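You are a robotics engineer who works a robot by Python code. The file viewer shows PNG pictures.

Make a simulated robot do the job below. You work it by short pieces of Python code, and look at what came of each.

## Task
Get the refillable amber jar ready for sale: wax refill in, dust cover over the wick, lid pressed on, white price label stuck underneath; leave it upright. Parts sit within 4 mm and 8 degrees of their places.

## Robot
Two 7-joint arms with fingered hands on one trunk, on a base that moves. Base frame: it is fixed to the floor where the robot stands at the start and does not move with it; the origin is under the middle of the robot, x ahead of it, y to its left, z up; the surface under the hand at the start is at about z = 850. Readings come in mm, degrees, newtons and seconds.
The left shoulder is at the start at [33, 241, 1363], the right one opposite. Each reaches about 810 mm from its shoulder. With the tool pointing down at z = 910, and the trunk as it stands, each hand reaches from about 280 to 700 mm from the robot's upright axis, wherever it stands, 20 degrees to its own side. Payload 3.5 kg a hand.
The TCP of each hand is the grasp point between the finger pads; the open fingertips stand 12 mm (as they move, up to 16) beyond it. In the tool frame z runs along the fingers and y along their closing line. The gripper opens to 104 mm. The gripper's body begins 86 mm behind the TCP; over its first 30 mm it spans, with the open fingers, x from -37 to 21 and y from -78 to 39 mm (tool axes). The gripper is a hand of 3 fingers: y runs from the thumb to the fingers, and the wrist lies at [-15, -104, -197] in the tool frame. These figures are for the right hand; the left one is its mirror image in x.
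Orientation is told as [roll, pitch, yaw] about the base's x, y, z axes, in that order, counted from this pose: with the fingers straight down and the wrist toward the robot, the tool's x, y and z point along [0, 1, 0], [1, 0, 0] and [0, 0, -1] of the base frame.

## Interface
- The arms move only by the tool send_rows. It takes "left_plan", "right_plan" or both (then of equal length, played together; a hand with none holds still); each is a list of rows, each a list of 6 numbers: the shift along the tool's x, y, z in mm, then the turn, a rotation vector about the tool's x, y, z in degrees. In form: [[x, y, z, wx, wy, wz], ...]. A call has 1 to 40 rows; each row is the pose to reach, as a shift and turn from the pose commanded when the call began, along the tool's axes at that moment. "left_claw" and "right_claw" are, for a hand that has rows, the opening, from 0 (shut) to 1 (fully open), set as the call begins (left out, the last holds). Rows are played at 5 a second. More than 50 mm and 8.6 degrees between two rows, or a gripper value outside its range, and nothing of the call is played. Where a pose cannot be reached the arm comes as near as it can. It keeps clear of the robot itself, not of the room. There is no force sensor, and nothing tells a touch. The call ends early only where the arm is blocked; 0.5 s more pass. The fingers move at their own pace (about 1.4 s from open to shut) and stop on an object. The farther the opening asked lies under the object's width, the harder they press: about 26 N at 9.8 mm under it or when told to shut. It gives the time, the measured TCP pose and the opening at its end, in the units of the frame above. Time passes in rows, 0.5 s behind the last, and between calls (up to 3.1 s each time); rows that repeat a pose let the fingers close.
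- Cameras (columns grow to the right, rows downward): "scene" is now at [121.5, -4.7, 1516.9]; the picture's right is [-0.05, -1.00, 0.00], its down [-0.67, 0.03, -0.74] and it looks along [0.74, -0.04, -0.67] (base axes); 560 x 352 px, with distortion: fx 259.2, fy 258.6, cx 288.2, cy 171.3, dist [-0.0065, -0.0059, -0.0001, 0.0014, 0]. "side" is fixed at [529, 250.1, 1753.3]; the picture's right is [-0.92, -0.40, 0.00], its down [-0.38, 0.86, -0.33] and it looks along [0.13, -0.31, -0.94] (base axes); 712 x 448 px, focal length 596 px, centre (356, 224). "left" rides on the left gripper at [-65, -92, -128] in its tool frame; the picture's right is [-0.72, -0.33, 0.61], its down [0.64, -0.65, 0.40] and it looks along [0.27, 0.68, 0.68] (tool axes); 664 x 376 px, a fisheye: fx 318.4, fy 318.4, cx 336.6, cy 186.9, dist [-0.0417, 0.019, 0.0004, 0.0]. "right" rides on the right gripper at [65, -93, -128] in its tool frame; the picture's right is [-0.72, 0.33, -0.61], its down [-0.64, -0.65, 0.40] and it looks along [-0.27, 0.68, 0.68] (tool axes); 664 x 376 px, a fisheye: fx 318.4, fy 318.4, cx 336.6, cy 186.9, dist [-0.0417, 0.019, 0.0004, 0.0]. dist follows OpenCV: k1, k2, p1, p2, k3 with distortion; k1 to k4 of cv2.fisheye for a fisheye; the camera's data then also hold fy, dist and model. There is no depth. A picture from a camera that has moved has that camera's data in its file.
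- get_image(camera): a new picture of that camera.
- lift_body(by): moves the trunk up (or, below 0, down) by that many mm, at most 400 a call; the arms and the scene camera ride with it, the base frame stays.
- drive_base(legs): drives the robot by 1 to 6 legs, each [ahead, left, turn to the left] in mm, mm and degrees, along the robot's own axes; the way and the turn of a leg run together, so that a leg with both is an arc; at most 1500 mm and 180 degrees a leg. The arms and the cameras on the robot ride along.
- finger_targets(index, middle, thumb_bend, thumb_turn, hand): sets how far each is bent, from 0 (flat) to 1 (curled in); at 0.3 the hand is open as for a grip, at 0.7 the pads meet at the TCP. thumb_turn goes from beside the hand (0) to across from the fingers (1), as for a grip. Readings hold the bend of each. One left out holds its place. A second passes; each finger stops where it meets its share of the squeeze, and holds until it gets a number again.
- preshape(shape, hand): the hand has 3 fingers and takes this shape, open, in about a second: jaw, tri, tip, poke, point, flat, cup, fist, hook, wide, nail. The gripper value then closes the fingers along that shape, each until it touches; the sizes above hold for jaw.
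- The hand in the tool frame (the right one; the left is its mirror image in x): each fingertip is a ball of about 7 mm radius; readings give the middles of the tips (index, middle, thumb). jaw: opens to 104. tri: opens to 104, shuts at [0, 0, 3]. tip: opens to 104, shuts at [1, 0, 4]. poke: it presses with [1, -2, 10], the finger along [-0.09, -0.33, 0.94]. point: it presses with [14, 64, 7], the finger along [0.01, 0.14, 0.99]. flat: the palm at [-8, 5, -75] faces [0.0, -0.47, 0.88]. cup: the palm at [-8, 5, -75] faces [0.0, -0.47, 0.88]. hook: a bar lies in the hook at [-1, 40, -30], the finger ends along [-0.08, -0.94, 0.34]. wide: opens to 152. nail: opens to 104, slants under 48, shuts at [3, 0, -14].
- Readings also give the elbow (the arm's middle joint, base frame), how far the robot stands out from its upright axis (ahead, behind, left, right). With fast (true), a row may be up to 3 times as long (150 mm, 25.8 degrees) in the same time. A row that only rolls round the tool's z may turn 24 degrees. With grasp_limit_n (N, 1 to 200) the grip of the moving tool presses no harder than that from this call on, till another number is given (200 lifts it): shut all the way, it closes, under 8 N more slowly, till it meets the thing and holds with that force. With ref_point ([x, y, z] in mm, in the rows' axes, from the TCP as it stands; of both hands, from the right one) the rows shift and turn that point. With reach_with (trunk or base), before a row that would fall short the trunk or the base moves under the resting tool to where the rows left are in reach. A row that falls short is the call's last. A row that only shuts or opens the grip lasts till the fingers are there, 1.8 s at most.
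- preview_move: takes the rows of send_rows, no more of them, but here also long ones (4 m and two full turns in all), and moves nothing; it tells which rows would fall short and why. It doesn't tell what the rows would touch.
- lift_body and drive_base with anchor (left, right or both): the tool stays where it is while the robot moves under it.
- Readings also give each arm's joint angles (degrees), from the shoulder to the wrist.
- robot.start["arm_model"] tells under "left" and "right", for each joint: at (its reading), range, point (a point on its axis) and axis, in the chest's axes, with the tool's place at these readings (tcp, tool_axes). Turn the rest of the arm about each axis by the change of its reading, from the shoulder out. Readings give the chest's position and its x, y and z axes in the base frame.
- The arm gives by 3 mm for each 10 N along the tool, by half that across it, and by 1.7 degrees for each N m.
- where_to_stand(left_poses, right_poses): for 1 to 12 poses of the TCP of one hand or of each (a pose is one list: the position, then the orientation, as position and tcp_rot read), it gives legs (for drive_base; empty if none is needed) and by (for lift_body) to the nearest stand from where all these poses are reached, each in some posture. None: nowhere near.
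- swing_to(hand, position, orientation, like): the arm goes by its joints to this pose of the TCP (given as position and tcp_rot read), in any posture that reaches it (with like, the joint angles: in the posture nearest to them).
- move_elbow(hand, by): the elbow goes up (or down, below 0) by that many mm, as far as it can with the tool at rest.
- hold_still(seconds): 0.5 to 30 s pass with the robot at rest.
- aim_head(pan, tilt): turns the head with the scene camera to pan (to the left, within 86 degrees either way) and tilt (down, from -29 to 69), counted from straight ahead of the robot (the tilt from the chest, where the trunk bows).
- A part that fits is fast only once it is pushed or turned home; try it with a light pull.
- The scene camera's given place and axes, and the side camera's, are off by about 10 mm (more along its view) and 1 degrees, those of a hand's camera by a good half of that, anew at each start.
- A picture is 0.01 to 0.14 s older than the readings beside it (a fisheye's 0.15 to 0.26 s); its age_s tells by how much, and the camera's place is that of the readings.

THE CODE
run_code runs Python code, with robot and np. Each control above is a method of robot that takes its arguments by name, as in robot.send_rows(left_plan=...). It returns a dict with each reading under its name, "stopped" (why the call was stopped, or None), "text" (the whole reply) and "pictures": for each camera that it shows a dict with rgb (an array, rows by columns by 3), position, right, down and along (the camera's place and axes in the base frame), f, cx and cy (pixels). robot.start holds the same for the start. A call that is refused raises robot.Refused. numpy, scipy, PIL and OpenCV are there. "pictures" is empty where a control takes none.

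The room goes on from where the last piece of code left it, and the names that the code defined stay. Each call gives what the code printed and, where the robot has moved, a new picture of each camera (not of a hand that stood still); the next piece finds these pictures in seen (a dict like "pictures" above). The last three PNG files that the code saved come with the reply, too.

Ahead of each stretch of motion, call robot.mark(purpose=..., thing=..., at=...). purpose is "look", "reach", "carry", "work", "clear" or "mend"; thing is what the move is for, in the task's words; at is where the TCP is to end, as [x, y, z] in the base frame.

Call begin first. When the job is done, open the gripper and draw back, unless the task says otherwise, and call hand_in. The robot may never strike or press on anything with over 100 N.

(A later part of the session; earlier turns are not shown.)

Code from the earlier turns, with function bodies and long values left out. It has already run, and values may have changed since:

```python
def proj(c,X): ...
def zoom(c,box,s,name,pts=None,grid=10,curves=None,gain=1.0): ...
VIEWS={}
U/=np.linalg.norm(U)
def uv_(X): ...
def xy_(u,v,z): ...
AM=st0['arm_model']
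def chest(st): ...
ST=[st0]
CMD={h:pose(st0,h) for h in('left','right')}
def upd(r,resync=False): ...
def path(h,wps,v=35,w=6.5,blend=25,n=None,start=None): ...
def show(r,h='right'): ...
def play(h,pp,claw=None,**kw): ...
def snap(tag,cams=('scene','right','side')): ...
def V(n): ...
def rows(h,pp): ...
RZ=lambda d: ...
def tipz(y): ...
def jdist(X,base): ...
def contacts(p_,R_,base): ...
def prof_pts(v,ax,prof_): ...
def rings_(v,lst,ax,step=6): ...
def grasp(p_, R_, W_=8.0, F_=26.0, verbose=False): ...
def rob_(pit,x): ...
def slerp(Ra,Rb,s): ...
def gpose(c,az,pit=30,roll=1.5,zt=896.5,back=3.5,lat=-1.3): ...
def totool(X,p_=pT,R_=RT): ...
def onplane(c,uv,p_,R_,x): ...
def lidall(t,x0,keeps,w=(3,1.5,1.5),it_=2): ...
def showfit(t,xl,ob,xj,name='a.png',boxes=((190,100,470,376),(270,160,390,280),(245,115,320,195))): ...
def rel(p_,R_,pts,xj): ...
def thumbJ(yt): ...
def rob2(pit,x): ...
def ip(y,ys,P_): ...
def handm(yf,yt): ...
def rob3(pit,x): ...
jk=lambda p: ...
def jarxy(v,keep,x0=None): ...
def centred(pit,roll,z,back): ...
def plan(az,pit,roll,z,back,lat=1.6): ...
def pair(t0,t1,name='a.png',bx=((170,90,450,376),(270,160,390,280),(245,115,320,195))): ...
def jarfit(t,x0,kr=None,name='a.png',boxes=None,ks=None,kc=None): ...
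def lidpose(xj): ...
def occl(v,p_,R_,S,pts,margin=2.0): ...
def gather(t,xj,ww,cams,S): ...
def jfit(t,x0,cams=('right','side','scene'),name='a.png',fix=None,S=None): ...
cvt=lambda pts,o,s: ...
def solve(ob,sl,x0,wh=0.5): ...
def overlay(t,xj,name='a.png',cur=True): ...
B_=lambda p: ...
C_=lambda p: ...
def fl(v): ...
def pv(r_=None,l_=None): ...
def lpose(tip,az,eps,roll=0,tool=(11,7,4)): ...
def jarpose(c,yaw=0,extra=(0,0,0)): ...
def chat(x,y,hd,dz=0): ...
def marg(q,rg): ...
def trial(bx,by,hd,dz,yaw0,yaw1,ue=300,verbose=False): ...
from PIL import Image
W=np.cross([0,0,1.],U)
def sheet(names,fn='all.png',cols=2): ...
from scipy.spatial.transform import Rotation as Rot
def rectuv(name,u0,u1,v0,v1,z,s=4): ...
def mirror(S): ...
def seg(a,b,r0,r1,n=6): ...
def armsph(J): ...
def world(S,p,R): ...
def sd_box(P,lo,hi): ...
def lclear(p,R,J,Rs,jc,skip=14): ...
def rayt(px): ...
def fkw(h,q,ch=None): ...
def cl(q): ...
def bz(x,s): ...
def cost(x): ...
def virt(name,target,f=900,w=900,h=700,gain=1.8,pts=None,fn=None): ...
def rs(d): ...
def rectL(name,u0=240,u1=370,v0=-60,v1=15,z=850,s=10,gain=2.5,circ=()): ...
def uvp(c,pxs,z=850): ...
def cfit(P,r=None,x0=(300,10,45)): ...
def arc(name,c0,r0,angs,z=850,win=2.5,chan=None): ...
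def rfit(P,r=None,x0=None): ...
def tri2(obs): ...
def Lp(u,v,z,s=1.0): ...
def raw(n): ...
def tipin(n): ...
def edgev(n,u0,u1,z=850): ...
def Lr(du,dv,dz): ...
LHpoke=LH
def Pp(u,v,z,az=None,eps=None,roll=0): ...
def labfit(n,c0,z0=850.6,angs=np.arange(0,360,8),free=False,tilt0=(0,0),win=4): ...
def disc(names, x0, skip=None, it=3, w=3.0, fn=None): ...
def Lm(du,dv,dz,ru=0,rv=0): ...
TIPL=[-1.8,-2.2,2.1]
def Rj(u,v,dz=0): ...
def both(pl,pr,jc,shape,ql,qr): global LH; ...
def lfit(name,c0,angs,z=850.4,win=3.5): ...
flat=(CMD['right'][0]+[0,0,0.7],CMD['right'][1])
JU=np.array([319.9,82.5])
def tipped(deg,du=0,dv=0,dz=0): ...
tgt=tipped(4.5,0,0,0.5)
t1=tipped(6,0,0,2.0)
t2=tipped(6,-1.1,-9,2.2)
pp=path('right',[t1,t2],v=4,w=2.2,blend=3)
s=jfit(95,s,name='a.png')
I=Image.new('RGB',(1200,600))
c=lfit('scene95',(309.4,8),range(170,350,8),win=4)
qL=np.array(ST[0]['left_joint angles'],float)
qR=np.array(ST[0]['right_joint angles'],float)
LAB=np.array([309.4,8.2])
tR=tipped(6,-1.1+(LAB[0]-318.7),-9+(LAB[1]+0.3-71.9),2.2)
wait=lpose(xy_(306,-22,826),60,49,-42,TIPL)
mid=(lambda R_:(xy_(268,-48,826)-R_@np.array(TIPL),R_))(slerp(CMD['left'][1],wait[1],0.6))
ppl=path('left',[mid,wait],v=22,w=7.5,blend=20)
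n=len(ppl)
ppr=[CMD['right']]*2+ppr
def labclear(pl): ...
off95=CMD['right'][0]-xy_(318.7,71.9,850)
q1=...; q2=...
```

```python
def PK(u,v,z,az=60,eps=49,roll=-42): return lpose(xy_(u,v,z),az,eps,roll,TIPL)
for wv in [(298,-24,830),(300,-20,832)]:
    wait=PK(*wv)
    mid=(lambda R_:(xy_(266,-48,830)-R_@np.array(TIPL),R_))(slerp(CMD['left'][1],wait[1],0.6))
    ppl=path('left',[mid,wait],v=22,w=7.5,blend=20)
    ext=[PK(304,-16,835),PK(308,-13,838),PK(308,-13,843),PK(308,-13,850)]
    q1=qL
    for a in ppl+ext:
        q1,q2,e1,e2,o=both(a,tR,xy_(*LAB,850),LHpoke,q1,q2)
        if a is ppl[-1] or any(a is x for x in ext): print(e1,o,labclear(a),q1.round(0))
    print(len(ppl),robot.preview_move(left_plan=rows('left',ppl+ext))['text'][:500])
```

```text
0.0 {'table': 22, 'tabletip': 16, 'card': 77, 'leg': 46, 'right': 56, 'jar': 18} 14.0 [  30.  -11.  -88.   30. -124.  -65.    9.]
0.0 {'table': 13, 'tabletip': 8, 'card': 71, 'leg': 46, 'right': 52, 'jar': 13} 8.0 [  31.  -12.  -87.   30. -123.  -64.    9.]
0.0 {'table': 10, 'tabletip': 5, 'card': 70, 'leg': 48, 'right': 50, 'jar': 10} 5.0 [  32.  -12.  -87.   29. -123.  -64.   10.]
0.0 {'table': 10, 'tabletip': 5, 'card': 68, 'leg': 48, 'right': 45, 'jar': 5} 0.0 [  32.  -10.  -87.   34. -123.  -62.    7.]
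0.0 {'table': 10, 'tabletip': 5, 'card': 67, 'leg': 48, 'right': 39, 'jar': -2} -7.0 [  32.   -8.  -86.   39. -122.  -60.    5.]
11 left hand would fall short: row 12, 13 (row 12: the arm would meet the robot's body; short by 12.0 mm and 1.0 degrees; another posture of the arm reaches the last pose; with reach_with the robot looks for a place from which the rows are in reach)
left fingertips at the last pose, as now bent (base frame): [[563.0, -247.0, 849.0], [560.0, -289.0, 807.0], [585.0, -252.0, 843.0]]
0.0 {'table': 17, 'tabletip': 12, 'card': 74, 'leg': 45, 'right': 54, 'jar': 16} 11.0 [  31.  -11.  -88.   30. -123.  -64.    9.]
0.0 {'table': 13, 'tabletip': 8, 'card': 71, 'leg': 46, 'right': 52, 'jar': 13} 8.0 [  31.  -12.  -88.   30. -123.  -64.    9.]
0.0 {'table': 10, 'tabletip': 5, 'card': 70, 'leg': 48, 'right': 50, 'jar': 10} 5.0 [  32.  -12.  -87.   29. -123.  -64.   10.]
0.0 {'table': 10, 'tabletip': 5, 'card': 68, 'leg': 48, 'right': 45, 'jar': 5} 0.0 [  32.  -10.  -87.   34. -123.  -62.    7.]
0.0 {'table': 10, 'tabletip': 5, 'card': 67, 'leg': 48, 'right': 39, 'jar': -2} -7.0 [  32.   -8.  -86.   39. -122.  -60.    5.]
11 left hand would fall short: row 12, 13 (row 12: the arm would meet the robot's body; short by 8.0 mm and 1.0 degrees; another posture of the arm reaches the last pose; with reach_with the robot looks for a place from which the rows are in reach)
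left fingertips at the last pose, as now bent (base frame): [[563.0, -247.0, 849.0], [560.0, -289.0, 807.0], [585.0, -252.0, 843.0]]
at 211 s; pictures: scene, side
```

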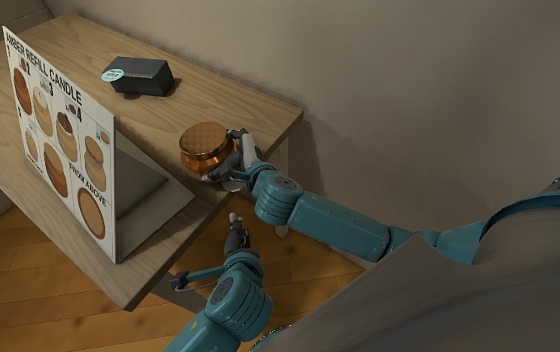

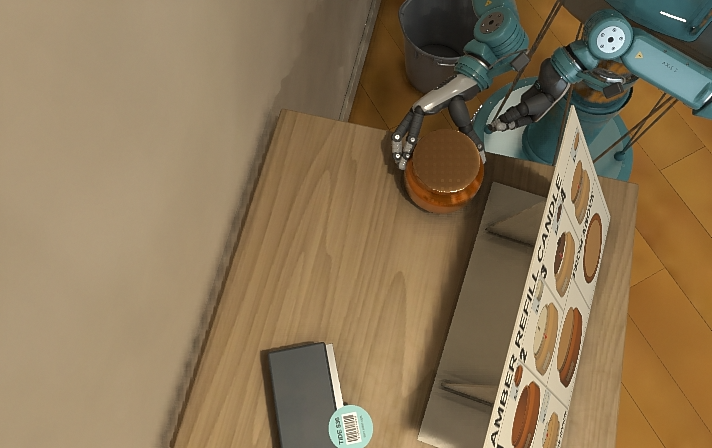

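```python
res=[]
flatR=tipped(0,tR[0]@U-tipped(6,0,0,2.2)[0]@U,tR[0]@W-tipped(6,0,0,2.2)[0]@W,0)
for az in (50,60,70,80):
  for eps in (40,44,49):
    for roll in (-60,-42,-25,-10):
        q1=np.array([31,-11,-88,30,-123,-64,9.])
        a=PK(308,-13,843,az,eps,roll)
        q1,q2,e1,e2,o=both(a,flatR,xy_(*LAB,850),LHpoke,q1,q2)
        S=world(LHpoke,*a); Q=uv_(np.array([s[0] for s in S])); rr=np.array([s[1] for s in S]); 
        far=np.linalg.norm(Q-[308,-13,843],axis=1)>14; top=(Q[:,2]+rr)[far]
        res.append((az,eps,roll,e1,o,q1.round(0),round(top.max(),1),Q[far][top.argmax()].round(0)))
for x in res:
    if x[3]<0.5 and x[4]['jar']>=2 and x[4]['table']>=5: print(*x)
```

```text
50 44 -42 0.0 {'table': 9, 'tabletip': 5, 'card': 57, 'leg': 35, 'right': 31, 'jar': 2} [  35.    0.  -90.   50. -123.  -51.   11.] 847.9 [278. -22. 836.]
50 49 -42 0.0 {'table': 9, 'tabletip': 5, 'card': 62, 'leg': 39, 'right': 34, 'jar': 5} [  36.   -6.  -93.   37. -126.  -60.   17.] 845.5 [279. -21. 834.]
50 49 -25 0.0 {'table': 8, 'tabletip': 5, 'card': 63, 'leg': 39, 'right': 32, 'jar': 3} [  31.   -6.  -85.   42. -121.  -55.   -7.] 847.4 [280. -26. 836.]
50 49 -10 0.0 {'table': 7, 'tabletip': 5, 'card': 73, 'leg': 53, 'right': 33, 'jar': 2} [  28.  -10.  -79.   40. -118.  -56.  -26.] 848.3 [283. -31. 837.]
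60 40 -60 0.0 {'table': 10, 'tabletip': 5, 'card': 63, 'leg': 48, 'right': 33, 'jar': 4} [  35.   -2.  -91.   48. -122.  -55.   24.] 846.4 [279. -22. 835.]
60 44 -60 0.0 {'table': 9, 'tabletip': 5, 'card': 63, 'leg': 50, 'right': 36, 'jar': 5} [  35.   -6.  -92.   38. -125.  -62.   28.] 844.6 [279. -22. 833.]
60 44 -42 0.0 {'table': 11, 'tabletip': 5, 'card': 68, 'leg': 47, 'right': 31, 'jar': 2} [  30.   -4.  -84.   48. -118.  -53.    1.] 847.9 [280. -27. 836.]
60 49 -42 0.0 {'table': 10, 'tabletip': 5, 'card': 68, 'leg': 48, 'right': 35, 'jar': 5} [  32.  -10.  -87.   34. -122.  -62.    7.] 845.5 [281. -26. 834.]
60 49 -25 0.0 {'table': 9, 'tabletip': 5, 'card': 73, 'leg': 59, 'right': 34, 'jar': 3} [  28.  -13.  -80.   35. -118.  -60.  -15.] 847.4 [283. -31. 836.]
60 49 -10 0.0 {'table': 8, 'tabletip': 5, 'card': 78, 'leg': 80, 'right': 35, 'jar': 2} [  26.  -19.  -75.   27. -116.  -64.  -29.] 848.3 [286. -35. 837.]
70 40 -60 0.0 {'table': 14, 'tabletip': 5, 'card': 69, 'leg': 62, 'right': 34, 'jar': 4} [  30.   -7.  -85.   45. -118.  -57.   14.] 846.4 [281. -27. 835.]
70 44 -60 0.0 {'table': 13, 'tabletip': 5, 'card': 69, 'leg': 62, 'right': 36, 'jar': 5} [  31.  -11.  -87.   34. -121.  -64.   19.] 844.6 [281. -26. 833.]
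70 44 -42 0.0 {'table': 12, 'tabletip': 5, 'card': 73, 'leg': 68, 'right': 33, 'jar': 2} [  27.  -11.  -79.   41. -116.  -58.   -7.] 847.9 [283. -31. 836.]
70 49 -42 0.0 {'table': 11, 'tabletip': 5, 'card': 74, 'leg': 67, 'right': 36, 'jar': 5} [  30.  -19.  -83.   21. -120.  -68.    3.] 845.5 [283. -31. 834.]
80 40 -60 0.0 {'table': 14, 'tabletip': 5, 'card': 74, 'leg': 83, 'right': 36, 'jar': 4} [  28.  -14.  -81.   36. -116.  -63.    9.] 846.4 [284. -31. 835.]
80 44 -60 0.1 {'table': 13, 'tabletip': 5, 'card': 74, 'leg': 81, 'right': 38, 'jar': 5} [  30.  -22.  -83.   17. -119.  -71.   17.] 844.6 [284. -31. 833.]
80 44 -42 0.0 {'table': 12, 'tabletip': 5, 'card': 79, 'leg': 94, 'right': 35, 'jar': 2} [  27.  -22.  -76.   25. -114.  -66.   -8.] 847.9 [287. -35. 836.]
at 211 s; pictures: none, as the robot has not moved
```

```python
def camat(pl,base='left81'):
    c=dict(V(base)); p,R=pl
    c['position']=p+R@np.array([-65,-92,-128.]); c['right']=R@np.array([-0.72,-0.33,0.61]); c['down']=R@np.array([0.64,-0.65,0.40]); c['along']=R@np.array([0.27,0.68,0.68]); return c
an=np.radians(np.arange(175,366,5)); ims=[]
for pl in [PK(275,-48,832),PK(275,-48,832,57,44,-58),PK(308,-13,843),PK(308,-13,843,57,44,-58)]:
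    c=camat(pl); print(uv_(c['position']).round(0))
    cv=[proj(c,np.array([xy_(LAB[0]+r_*np.cos(a),LAB[1]+r_*np.sin(a),850) for a in an])) for r_ in (29,41.5,47)]+[proj(c,np.array([xy_(u,-2,z) for u in range(230,400,4) for z in (820,850)]))]
    ims.append(zoom(VIEWS['left81'][1],(250,150,450,350),3,None,curves=cv,gain=1.8))
I=Image.new('RGB',(1200,1200))
for k,i in enumerate(ims): I.paste(i,((k%2)*600,(k//2)*600))
I.save('a.png')
```

```text
[[126. -58. 750.]]
[[134. -38. 737.]]
[[159. -23. 761.]]
[[167.  -3. 748.]]
at 211 s; pictures: a.png
```

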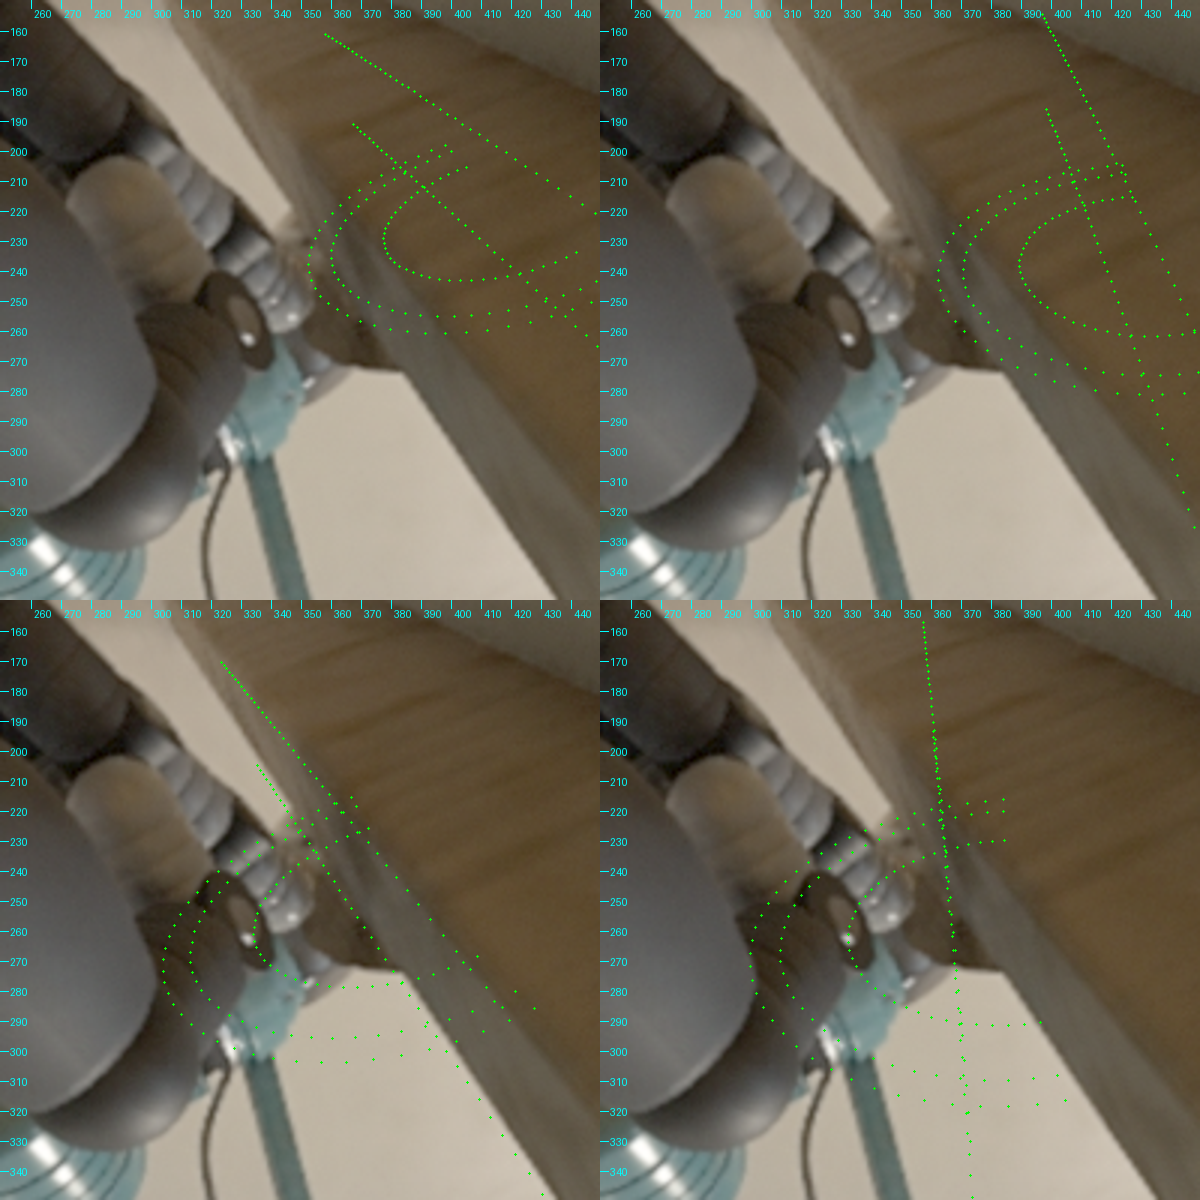

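```python
def PK(u,v,z,az=57,eps=44,roll=-58): return lpose(xy_(u,v,z),az,eps,roll,TIPL)
wait=PK(278,-45,831)
ppl=path('left',[wait],v=22,w=7.8); n=len(ppl)
ext=[PK(295,-25,833),PK(308,-13,836),PK(308,-13,843),PK(308,-13,851)]
ppr=[CMD['right']]*1+path('right',[tR],n=n-1)
q1,q2=qL,qR
for a,b in zip(ppl+ext,ppr+[flatR]*4):
    q1,q2,e1,e2,o=both(a,b,b[0]-off95,LHpoke,q1,q2); print(e1,e2,o,labclear(a),q1.round(0),q2.round(0))
print(n,robot.preview_move(left_plan=rows('left',ppl+ext),right_plan=rows('right',ppr+[flatR]*4))['text'][:500])
```

```text
0.0 0.0 {'table': 49, 'tabletip': 40, 'card': 83, 'leg': 124, 'right': 54, 'jar': 89} 51.0 [  21.    9.  -73.  107.  -24.  -69. -119.] [ 10.  16. -34. 112. -37. -50. 123.]
0.0 0.0 {'table': 49, 'tabletip': 40, 'card': 83, 'leg': 112, 'right': 62, 'jar': 85} 49.0 [  20.   11.  -73.  107.  -26.  -62. -116.] [ 10.  17. -34. 112. -37. -51. 123.]
0.0 0.1 {'table': 48, 'tabletip': 40, 'card': 83, 'leg': 92, 'right': 70, 'jar': 77} 46.0 [  19.   13.  -73.  105.  -30.  -51. -109.] [  9.  17. -34. 113. -37. -51. 123.]
0.0 0.0 {'table': 45, 'tabletip': 39, 'card': 83, 'leg': 73, 'right': 68, 'jar': 68} 43.0 [  17.   14.  -71.  102.  -37.  -39. -101.] [  7.  18. -34. 115. -38. -51. 124.]
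0.0 0.0 {'table': 35, 'tabletip': 39, 'card': 78, 'leg': 57, 'right': 63, 'jar': 59} 41.0 [ 13.  13. -66.  97. -49. -26. -91.] [  6.  18. -34. 116. -38. -51. 124.]
0.0 0.0 {'table': 29, 'tabletip': 38, 'card': 74, 'leg': 45, 'right': 59, 'jar': 50} 38.0 [  3.   7. -52.  91. -72.  -7. -77.] [  4.  19. -34. 117. -39. -51. 124.]
0.0 0.0 {'table': 25, 'tabletip': 38, 'card': 77, 'leg': 39, 'right': 56, 'jar': 42} 36.0 [ -8. -10. -27.  84. -72.  22. -95.] [  3.  19. -34. 119. -39. -51. 124.]
0.0 0.0 {'table': 32, 'tabletip': 38, 'card': 83, 'leg': 35, 'right': 54, 'jar': 35} 34.0 [  -6.  -15.  -20.   75.  -63.   36. -105.] [  2.  20. -33. 120. -40. -51. 125.]
0.0 0.0 {'table': 41, 'tabletip': 37, 'card': 87, 'leg': 34, 'right': 54, 'jar': 29} 32.0 [  -2.  -17.  -16.   63.  -57.   48. -111.] [  0.  21. -33. 121. -41. -51. 125.]
0.0 0.0 {'table': 41, 'tabletip': 37, 'card': 87, 'leg': 36, 'right': 54, 'jar': 27} 31.0 [   3.  -19.  -13.   54.  -53.   56. -115.] [ -1.  21. -33. 122. -41. -51. 125.]
0.0 0.0 {'table': 40, 'tabletip': 37, 'card': 88, 'leg': 38, 'right': 55, 'jar': 26} 31.0 [   5.  -19.  -12.   49.  -51.   60. -117.] [ -1.  21. -33. 123. -41. -51. 125.]
0.0 0.0 {'table': 20, 'tabletip': 17, 'card': 71, 'leg': 39, 'right': 41, 'jar': 7} 11.0 [  12.  -21.  -11.   41.  -50.   61. -119.] [ -6.  19. -31. 118. -53. -41. 136.]
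0.0 0.0 {'table': 8, 'tabletip': 5, 'card': 64, 'leg': 47, 'right': 42, 'jar': 4} 7.0 [  16.  -22.   -9.   35.  -49.   61. -120.] [ -6.  19. -31. 118. -53. -41. 136.]
0.0 0.0 {'table': 8, 'tabletip': 5, 'card': 61, 'leg': 47, 'right': 35, 'jar': -3} 0.0 [  14.  -21.  -10.   40.  -50.   59. -118.] [ -6.  19. -31. 118. -53. -41. 136.]
0.0 0.0 {'table': 8, 'tabletip': 5, 'card': 60, 'leg': 47, 'right': 27, 'jar': -11} -6.0 [  12.  -21.  -12.   45.  -51.   57. -116.] [ -6.  19. -31. 118. -53. -41. 136.]
11 every row is in reach
left fingertips at the last pose, as now bent (base frame): [[563.0, -245.0, 849.0], [553.0, -291.0, 814.0], [584.0, -256.0, 847.0]]
right fingertips at the last pose, as now bent (base frame): [[632.0, -208.0, 901.0], [633.0, -212.0, 884.0], [524.0, -271.0, 883.0]]
at 211 s; pictures: scene, side
```

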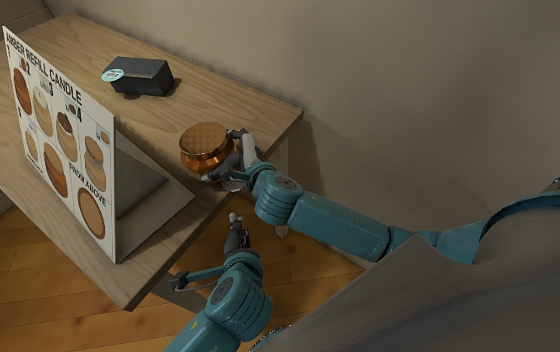

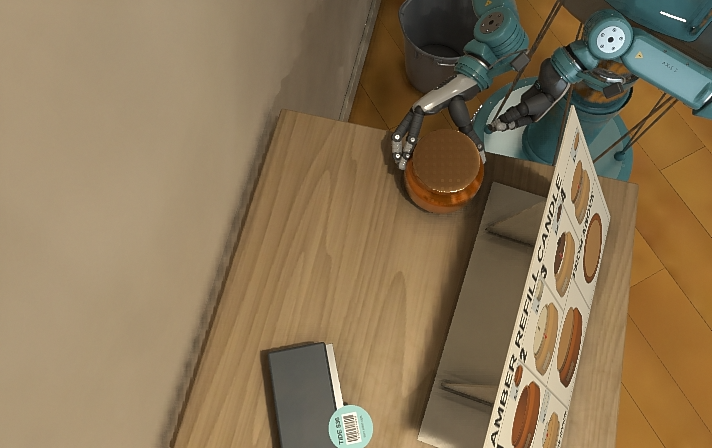

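```python
wait=PK(282,-45,831)
for m in [(270,-48,828,59,36,-20),(272,-48,826,60,40,-22),(275,-48,826,60,44,-30)]:
    mid=PK(*m)
    ppl=path('left',[mid,wait],v=22,w=8,blend=20); n=len(ppl)
    ppr=[CMD['right']]*2+path('right',[tR],n=n-2)
    q1,q2=qL,qR; print(m,n)
    for a,b in zip(ppl+ext,ppr+[flatR]*4):
        q1,q2,e1,e2,o=both(a,b,np.r_[(b[0]-off95)[:2],850],LHpoke,q1,q2); print(' ',e1,min(o.values()),o['leg'],labclear(a),q1.round(0))
    print(n,robot.preview_move(left_plan=rows('left',ppl+ext),right_plan=rows('right',ppr+[flatR]*4))['text'][:200])
```

```text
(270, -48, 828, 59, 36, -20) 13
  0.0 40 126 51.0 [  20.    8.  -74.  106.  -26.  -69. -119.]
  0.0 40 118 49.0 [  19.    9.  -74.  104.  -32.  -63. -114.]
  0.0 40 106 46.0 [  18.    9.  -75.   99.  -42.  -55. -105.]
  0.0 40 96 43.0 [ 16.   8. -74.  93. -56. -48. -93.]
  0.0 40 89 41.0 [ 15.   7. -74.  86. -72. -43. -77.]
  0.0 40 85 39.0 [ 17.   4. -76.  76. -89. -44. -58.]
  0.0 40 79 38.0 [ 20.   3. -80.  69. -99. -48. -41.]
  0.0 39 67 36.0 [  23.    4.  -84.   67. -103.  -48.  -28.]
  0.0 39 56 34.0 [  26.    4.  -88.   64. -107.  -50.  -16.]
  0.0 34 47 32.0 [  30.    4.  -92.   60. -112.  -53.   -3.]
  0.0 29 42 31.0 [  32.    2.  -96.   55. -116.  -58.    9.]
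  0.1 27 41 30.0 [  33.    1.  -98.   50. -118.  -61.   17.]
  0.0 25 41 29.0 [  34.   -0.  -99.   47. -119.  -63.   21.]
  0.0 15 39 11.0 [  36.   -3.  -99.   41. -120.  -64.   25.]
  0.0 5 47 7.0 [  37.   -7.  -99.   35. -120.  -64.   29.]
  0.0 5 47 0.0 [  38.   -5.  -99.   40. -119.  -62.   27.]
  0.0 -3 47 -6.0 [  38.   -3.  -98.   45. -118.  -60.   24.]
13 every row is in reach
left fingertips at the last pose, as now bent (base frame): [[563.0, -245.0, 849.0], [553.0, -291.0, 814.0], [584.0, -256.0, 847.0]]
right fingertips at the last pose, as now ben
(272, -48, 826, 60, 40, -22) 13
  0.0 40 126 51.0 [  20.    8.  -74.  106.  -26.  -69. -119.]
  0.0 40 117 49.0 [  19.    9.  -74.  104.  -32.  -63. -114.]
  0.0 40 105 46.0 [  17.    9.  -75.   99.  -43.  -54. -104.]
  0.0 40 95 43.0 [ 16.   8. -74.  93. -57. -47. -92.]
  0.0 40 88 41.0 [ 15.   7. -74.  85. -74. -43. -75.]
  0.0 40 85 39.0 [ 17.   4. -76.  75. -91. -45. -55.]
  0.0 40 82 38.0 [  20.    1.  -80.   64. -102.  -51.  -38.]
  0.0 39 70 36.0 [  23.    1.  -84.   61. -106.  -52.  -25.]
  0.0 39 59 35.0 [  26.    2.  -88.   60. -109.  -53.  -14.]
  0.0 35 49 33.0 [  29.    2.  -92.   57. -113.  -55.   -2.]
  0.0 30 43 31.0 [  32.    1.  -96.   53. -116.  -59.    9.]
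  0.1 27 41 30.0 [  33.    0.  -98.   49. -118.  -62.   17.]
  0.0 25 41 29.0 [  34.   -0.  -99.   47. -120.  -63.   21.]
  0.0 15 39 11.0 [  36.   -3.  -99.   41. -120.  -64.   25.]
  0.0 5 47 7.0 [  37.   -7.  -99.   35. -120.  -64.   29.]
  0.0 5 47 0.0 [  38.   -5.  -99.   40. -119.  -62.   27.]
  0.0 -3 47 -6.0 [  38.   -3.  -98.   45. -118.  -60.   24.]
13 every row is in reach
left fingertips at the last pose, as now bent (base frame): [[563.0, -245.0, 849.0], [553.0, -291.0, 814.0], [584.0, -256.0, 847.0]]
right fingertips at the last pose, as now ben
(275, -48, 826, 60, 44, -30) 13
  0.0 40 126 51.0 [  20.    8.  -74.  107.  -26.  -69. -119.]
  0.0 40 116 49.0 [  19.    9.  -74.  105.  -31.  -63. -114.]
  0.0 40 102 46.0 [  18.   10.  -74.  101.  -40.  -53. -106.]
  0.0 40 90 43.0 [ 16.  10. -73.  95. -53. -45. -94.]
  0.0 40 80 41.0 [ 14.   8. -72.  88. -71. -38. -77.]
  0.0 40 76 39.0 [ 15.   6. -73.  80. -90. -38. -56.]
  0.0 40 73 38.0 [  19.    4.  -78.   69. -104.  -45.  -37.]
  0.0 40 69 37.0 [  23.   -0.  -83.   57. -112.  -53.  -21.]
  0.0 39 59 35.0 [  25.   -0.  -86.   54. -115.  -56.  -10.]
  0.0 35 50 33.0 [  28.    0.  -90.   53. -117.  -57.    0.]
  0.0 30 44 31.0 [  31.    0.  -93.   51. -120.  -59.   11.]
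  0.0 27 41 30.0 [  32.    0.  -96.   49. -121.  -61.   18.]
  0.0 25 41 29.0 [  33.   -0.  -97.   47. -122.  -62.   22.]
  0.0 15 39 11.0 [  35.   -3.  -97.   41. -122.  -63.   26.]
  0.0 5 47 7.0 [  37.   -7.  -97.   35. -122.  -63.   29.]
  0.0 5 47 0.0 [  37.   -4.  -96.   40. -122.  -61.   27.]
  0.0 -3 47 -6.0 [  37.   -2.  -96.   45. -121.  -59.   25.]
13 every row is in reach
left fingertips at the last pose, as now bent (base frame): [[563.0, -245.0, 849.0], [553.0, -291.0, 814.0], [584.0, -256.0, 847.0]]
right fingertips at the last pose, as now ben
at 211 s; pictures: scene, side
```

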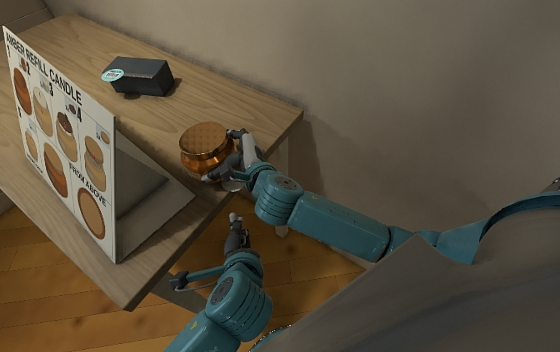

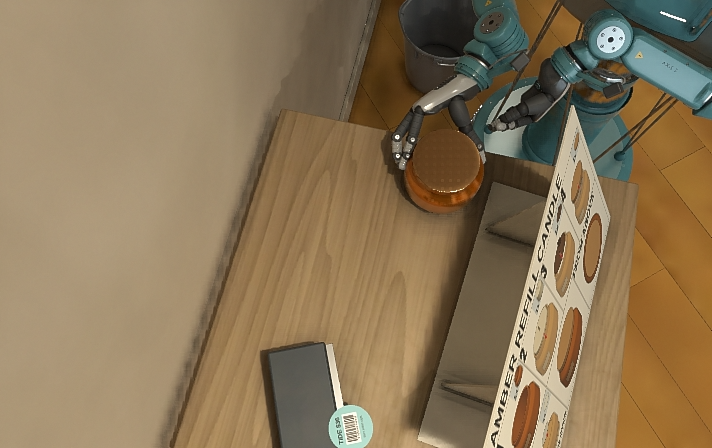

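```python
mid=PK(270,-48,828,59,36,-20); ppl=path('left',[mid,wait],v=22,w=8,blend=20); n=len(ppl)
ppr=[CMD['right']]*2+path('right',[tR],n=n-2)
robot.mark(purpose='reach',thing='white price label',at=[float(x) for x in wait[0]])
r=robot.preshape(shape='poke',hand='left'); upd(r); show(r,'left')
robot.mark(purpose='carry',thing='amber jar',at=[float(x) for x in tR[0]])
r=robot.send_rows(left_plan=rows('left',ppl),right_plan=rows('right',ppr)); CMD['left']=ppl[-1]; CMD['right']=ppr[-1]; upd(r); show(r,'right'); show(r,'left')
snap('96',('scene','right','side','left'))
s=jfit(96,[*xy_(309.4,9.5,853.3),-4.5,-1.4],name='a.png'); s=jfit(96,s,name='a.png'); print(uv_(np.array(s[:3])))
zoom(V('left96'),(320,160,480,320),7,'b.png',gain=2.2)
```

```text
t 213.0 stopped None | left [ 517.9 -293.8  843.9] uv [243.4  -51.22 843.9 ] rot [53.9, 85.2, -71.1] w 0.0 err [1.58 0.27 0.2 ] [ 0.16 -0.06 -0.1 ]
   q [21.0, 7.2, -73.4, 106.9, -23.9, -72.2, -120.9] elbow [-161. -150.  921.] tips [[-2.3, 3.8, 4.2], [9.1, -2.8, -40.6], [-10.9, 2.5, -38.0]] bend [0.7, 0.9, 1.0, 0.94] chest [357.4, -619.6, 1213.7]
t 216.2 stopped None | right [ 587.5 -231.3  898.6] uv [323.1   -2.25 898.6 ] rot [64.0, -5.2, 26.3] w 107.4 err [2.63 0.33 0.67] [ 0.05 -0.21  0.3 ]
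   q [-1.1, 21.9, -33.2, 123.0, -40.8, -51.2, 125.5] elbow [ 339. -478.  926.] tips [[6.2, 53.4, 3.8], [-11.0, 51.2, 4.9], [-0.8, -72.1, -5.1]] bend [0.33, 0.36, 0.0, 0.97] chest [357.5, -619.5, 1213.3]
t 216.2 stopped None | left [ 555.9 -283.6  829.4] uv [282.61 -48.02 829.4 ] rot [139.0, 22.6, -9.8] w 0.0 err [-0.26  0.16 -0.4 ] [ 0.3   0.14 -0.37]
   q [34.8, -0.5, -100.9, 47.3, -118.1, -63.8, 20.9] elbow [-101. -111.  943.] tips [[-2.2, -0.4, 3.0], [9.1, -2.8, -47.7], [-5.7, -3.0, -41.4]] bend [0.71, 0.93, 1.0, 1.0] chest [357.5, -619.5, 1213.3]
96 ('right', 'side', 'scene') bottom [ 573.1 -223.2  853.1] txy [-5. -1.] tilt 5.1 toward 102 low edge 848.5 handoff [-1.4  1.   2.1] rms 0.45
96 ('right', 'side', 'scene') bottom [ 573.2 -223.2  853.1] txy [-4.9 -1. ] tilt 5.1 toward 102 low edge 848.5 handoff [-1.4  1.1  2.1] rms 0.45
[[310.46   8.31 853.08]]
at 216 s; pictures: scene, right, left, side, a.png, b.png
```

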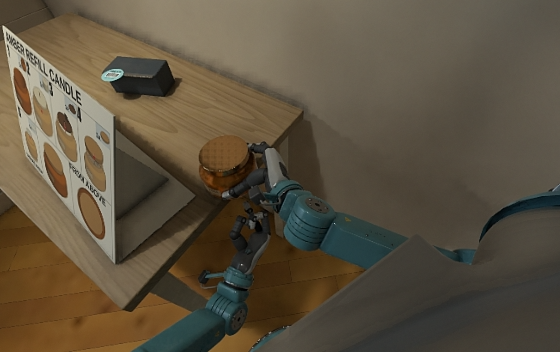

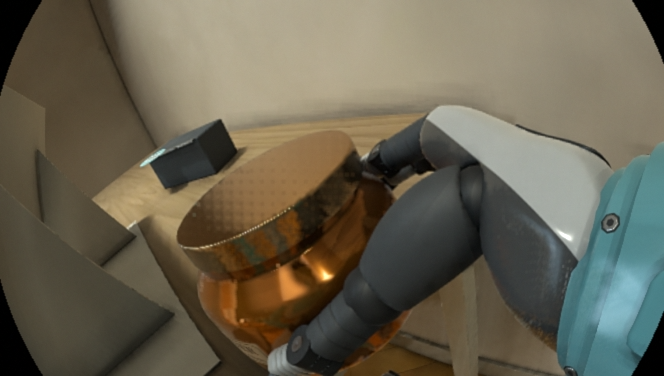

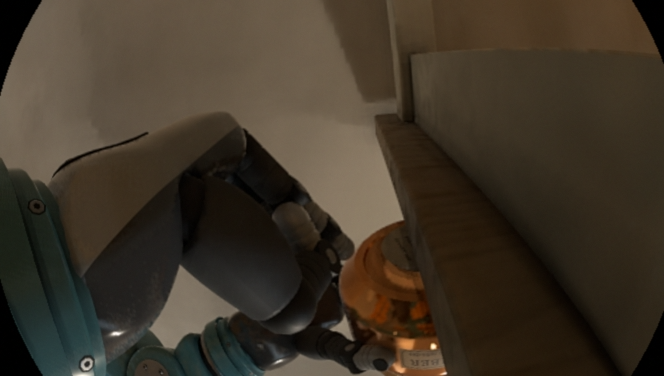

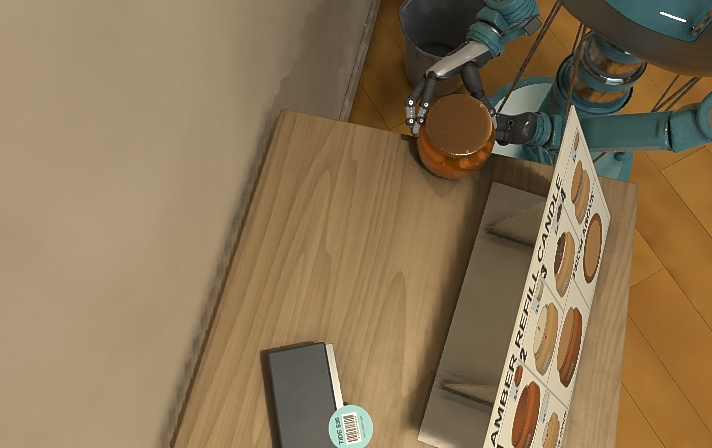

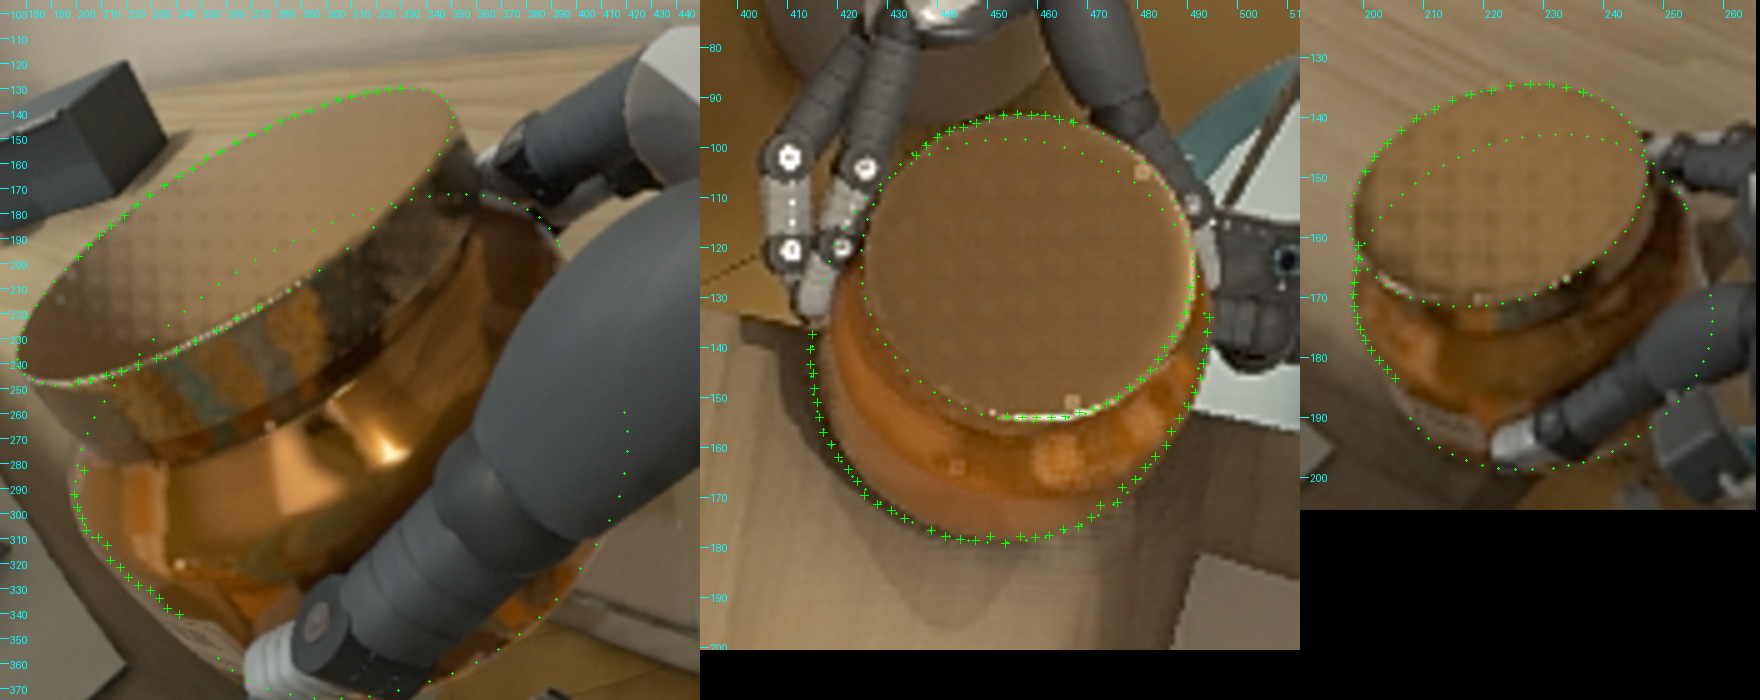

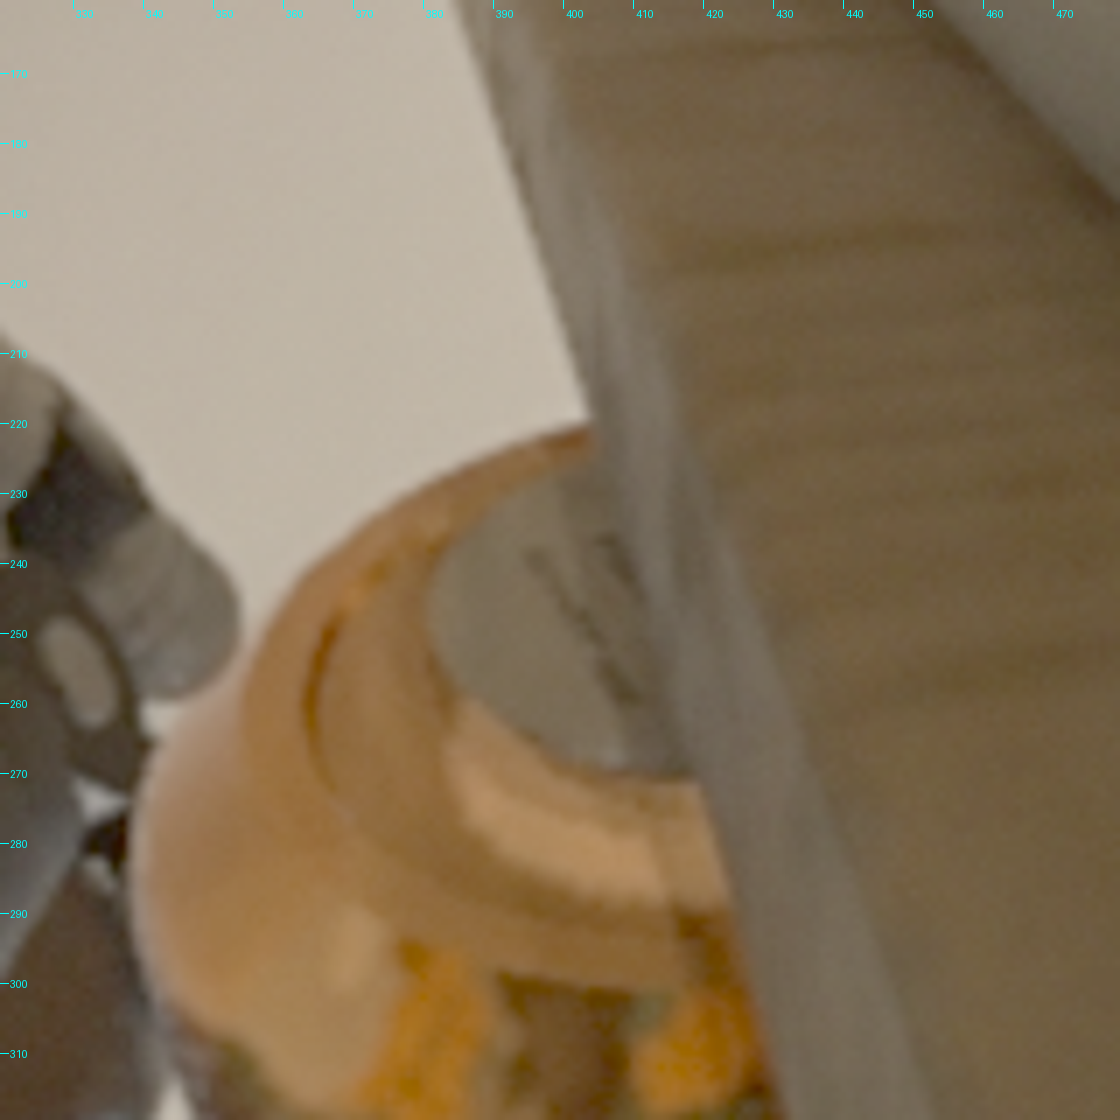

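```python
du=-1.1+(LAB[0]-318.7)-0.7; dv=-9+(LAB[1]+0.3-71.9)
tgt=tipped(0,du,dv,0.6); print(uv_(tgt[0]))
robot.mark(purpose='carry',thing='amber jar',at=[float(x) for x in tgt[0]])
r=play('right',path('right',[tgt],v=4,w=2.2))
snap('97',('scene','right','side','left'))
s=jfit(97,[*xy_(309.8,8.3,849),0.3,-0.2],name='a.png'); s=jfit(97,s,name='a.png'); print(uv_(np.array(s[:3])))
zoom(V('left97'),(320,160,480,320),7,'b.png',gain=2.2)
rectL('left97',245,375,-60,15,850,9,2.6).save('c.png')
```

```text
[[319.76  -6.57 890.1 ]]
t 217.5 stopped None | right [ 585.5 -236.   893. ] uv [320.29  -6.51 893.  ] rot [70.1, -6.9, 25.6] w 107.0 err [0.51 0.15 2.9 ] [ 0.35 -0.19  0.22]
   q [-4.9, 20.3, -31.6, 118.6, -53.1, -42.0, 137.2] elbow [ 321. -490.  922.] tips [[6.2, 53.4, 3.8], [-10.5, 49.8, 5.0], [0.2, -71.5, -4.8]] bend [0.33, 0.36, 0.0, 0.97] chest [357.1, -619.8, 1214.0]
97 ('right', 'side', 'scene') bottom [ 571.  -222.1  848.4] txy [ 0.6 -0.1] tilt 0.6 toward -95 low edge 847.9 handoff [-0.9 -0.3  2.6] rms 0.48
97 ('right', 'side', 'scene') bottom [ 570.9 -222.   848.4] txy [ 0.7 -0. ] tilt 0.7 toward -91 low edge 847.8 handoff [-0.9 -0.3  2.7] rms 0.47
[[308.48   9.84 848.43]]
at 217 s; pictures: scene, right, side, a.png, b.png, c.png
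```

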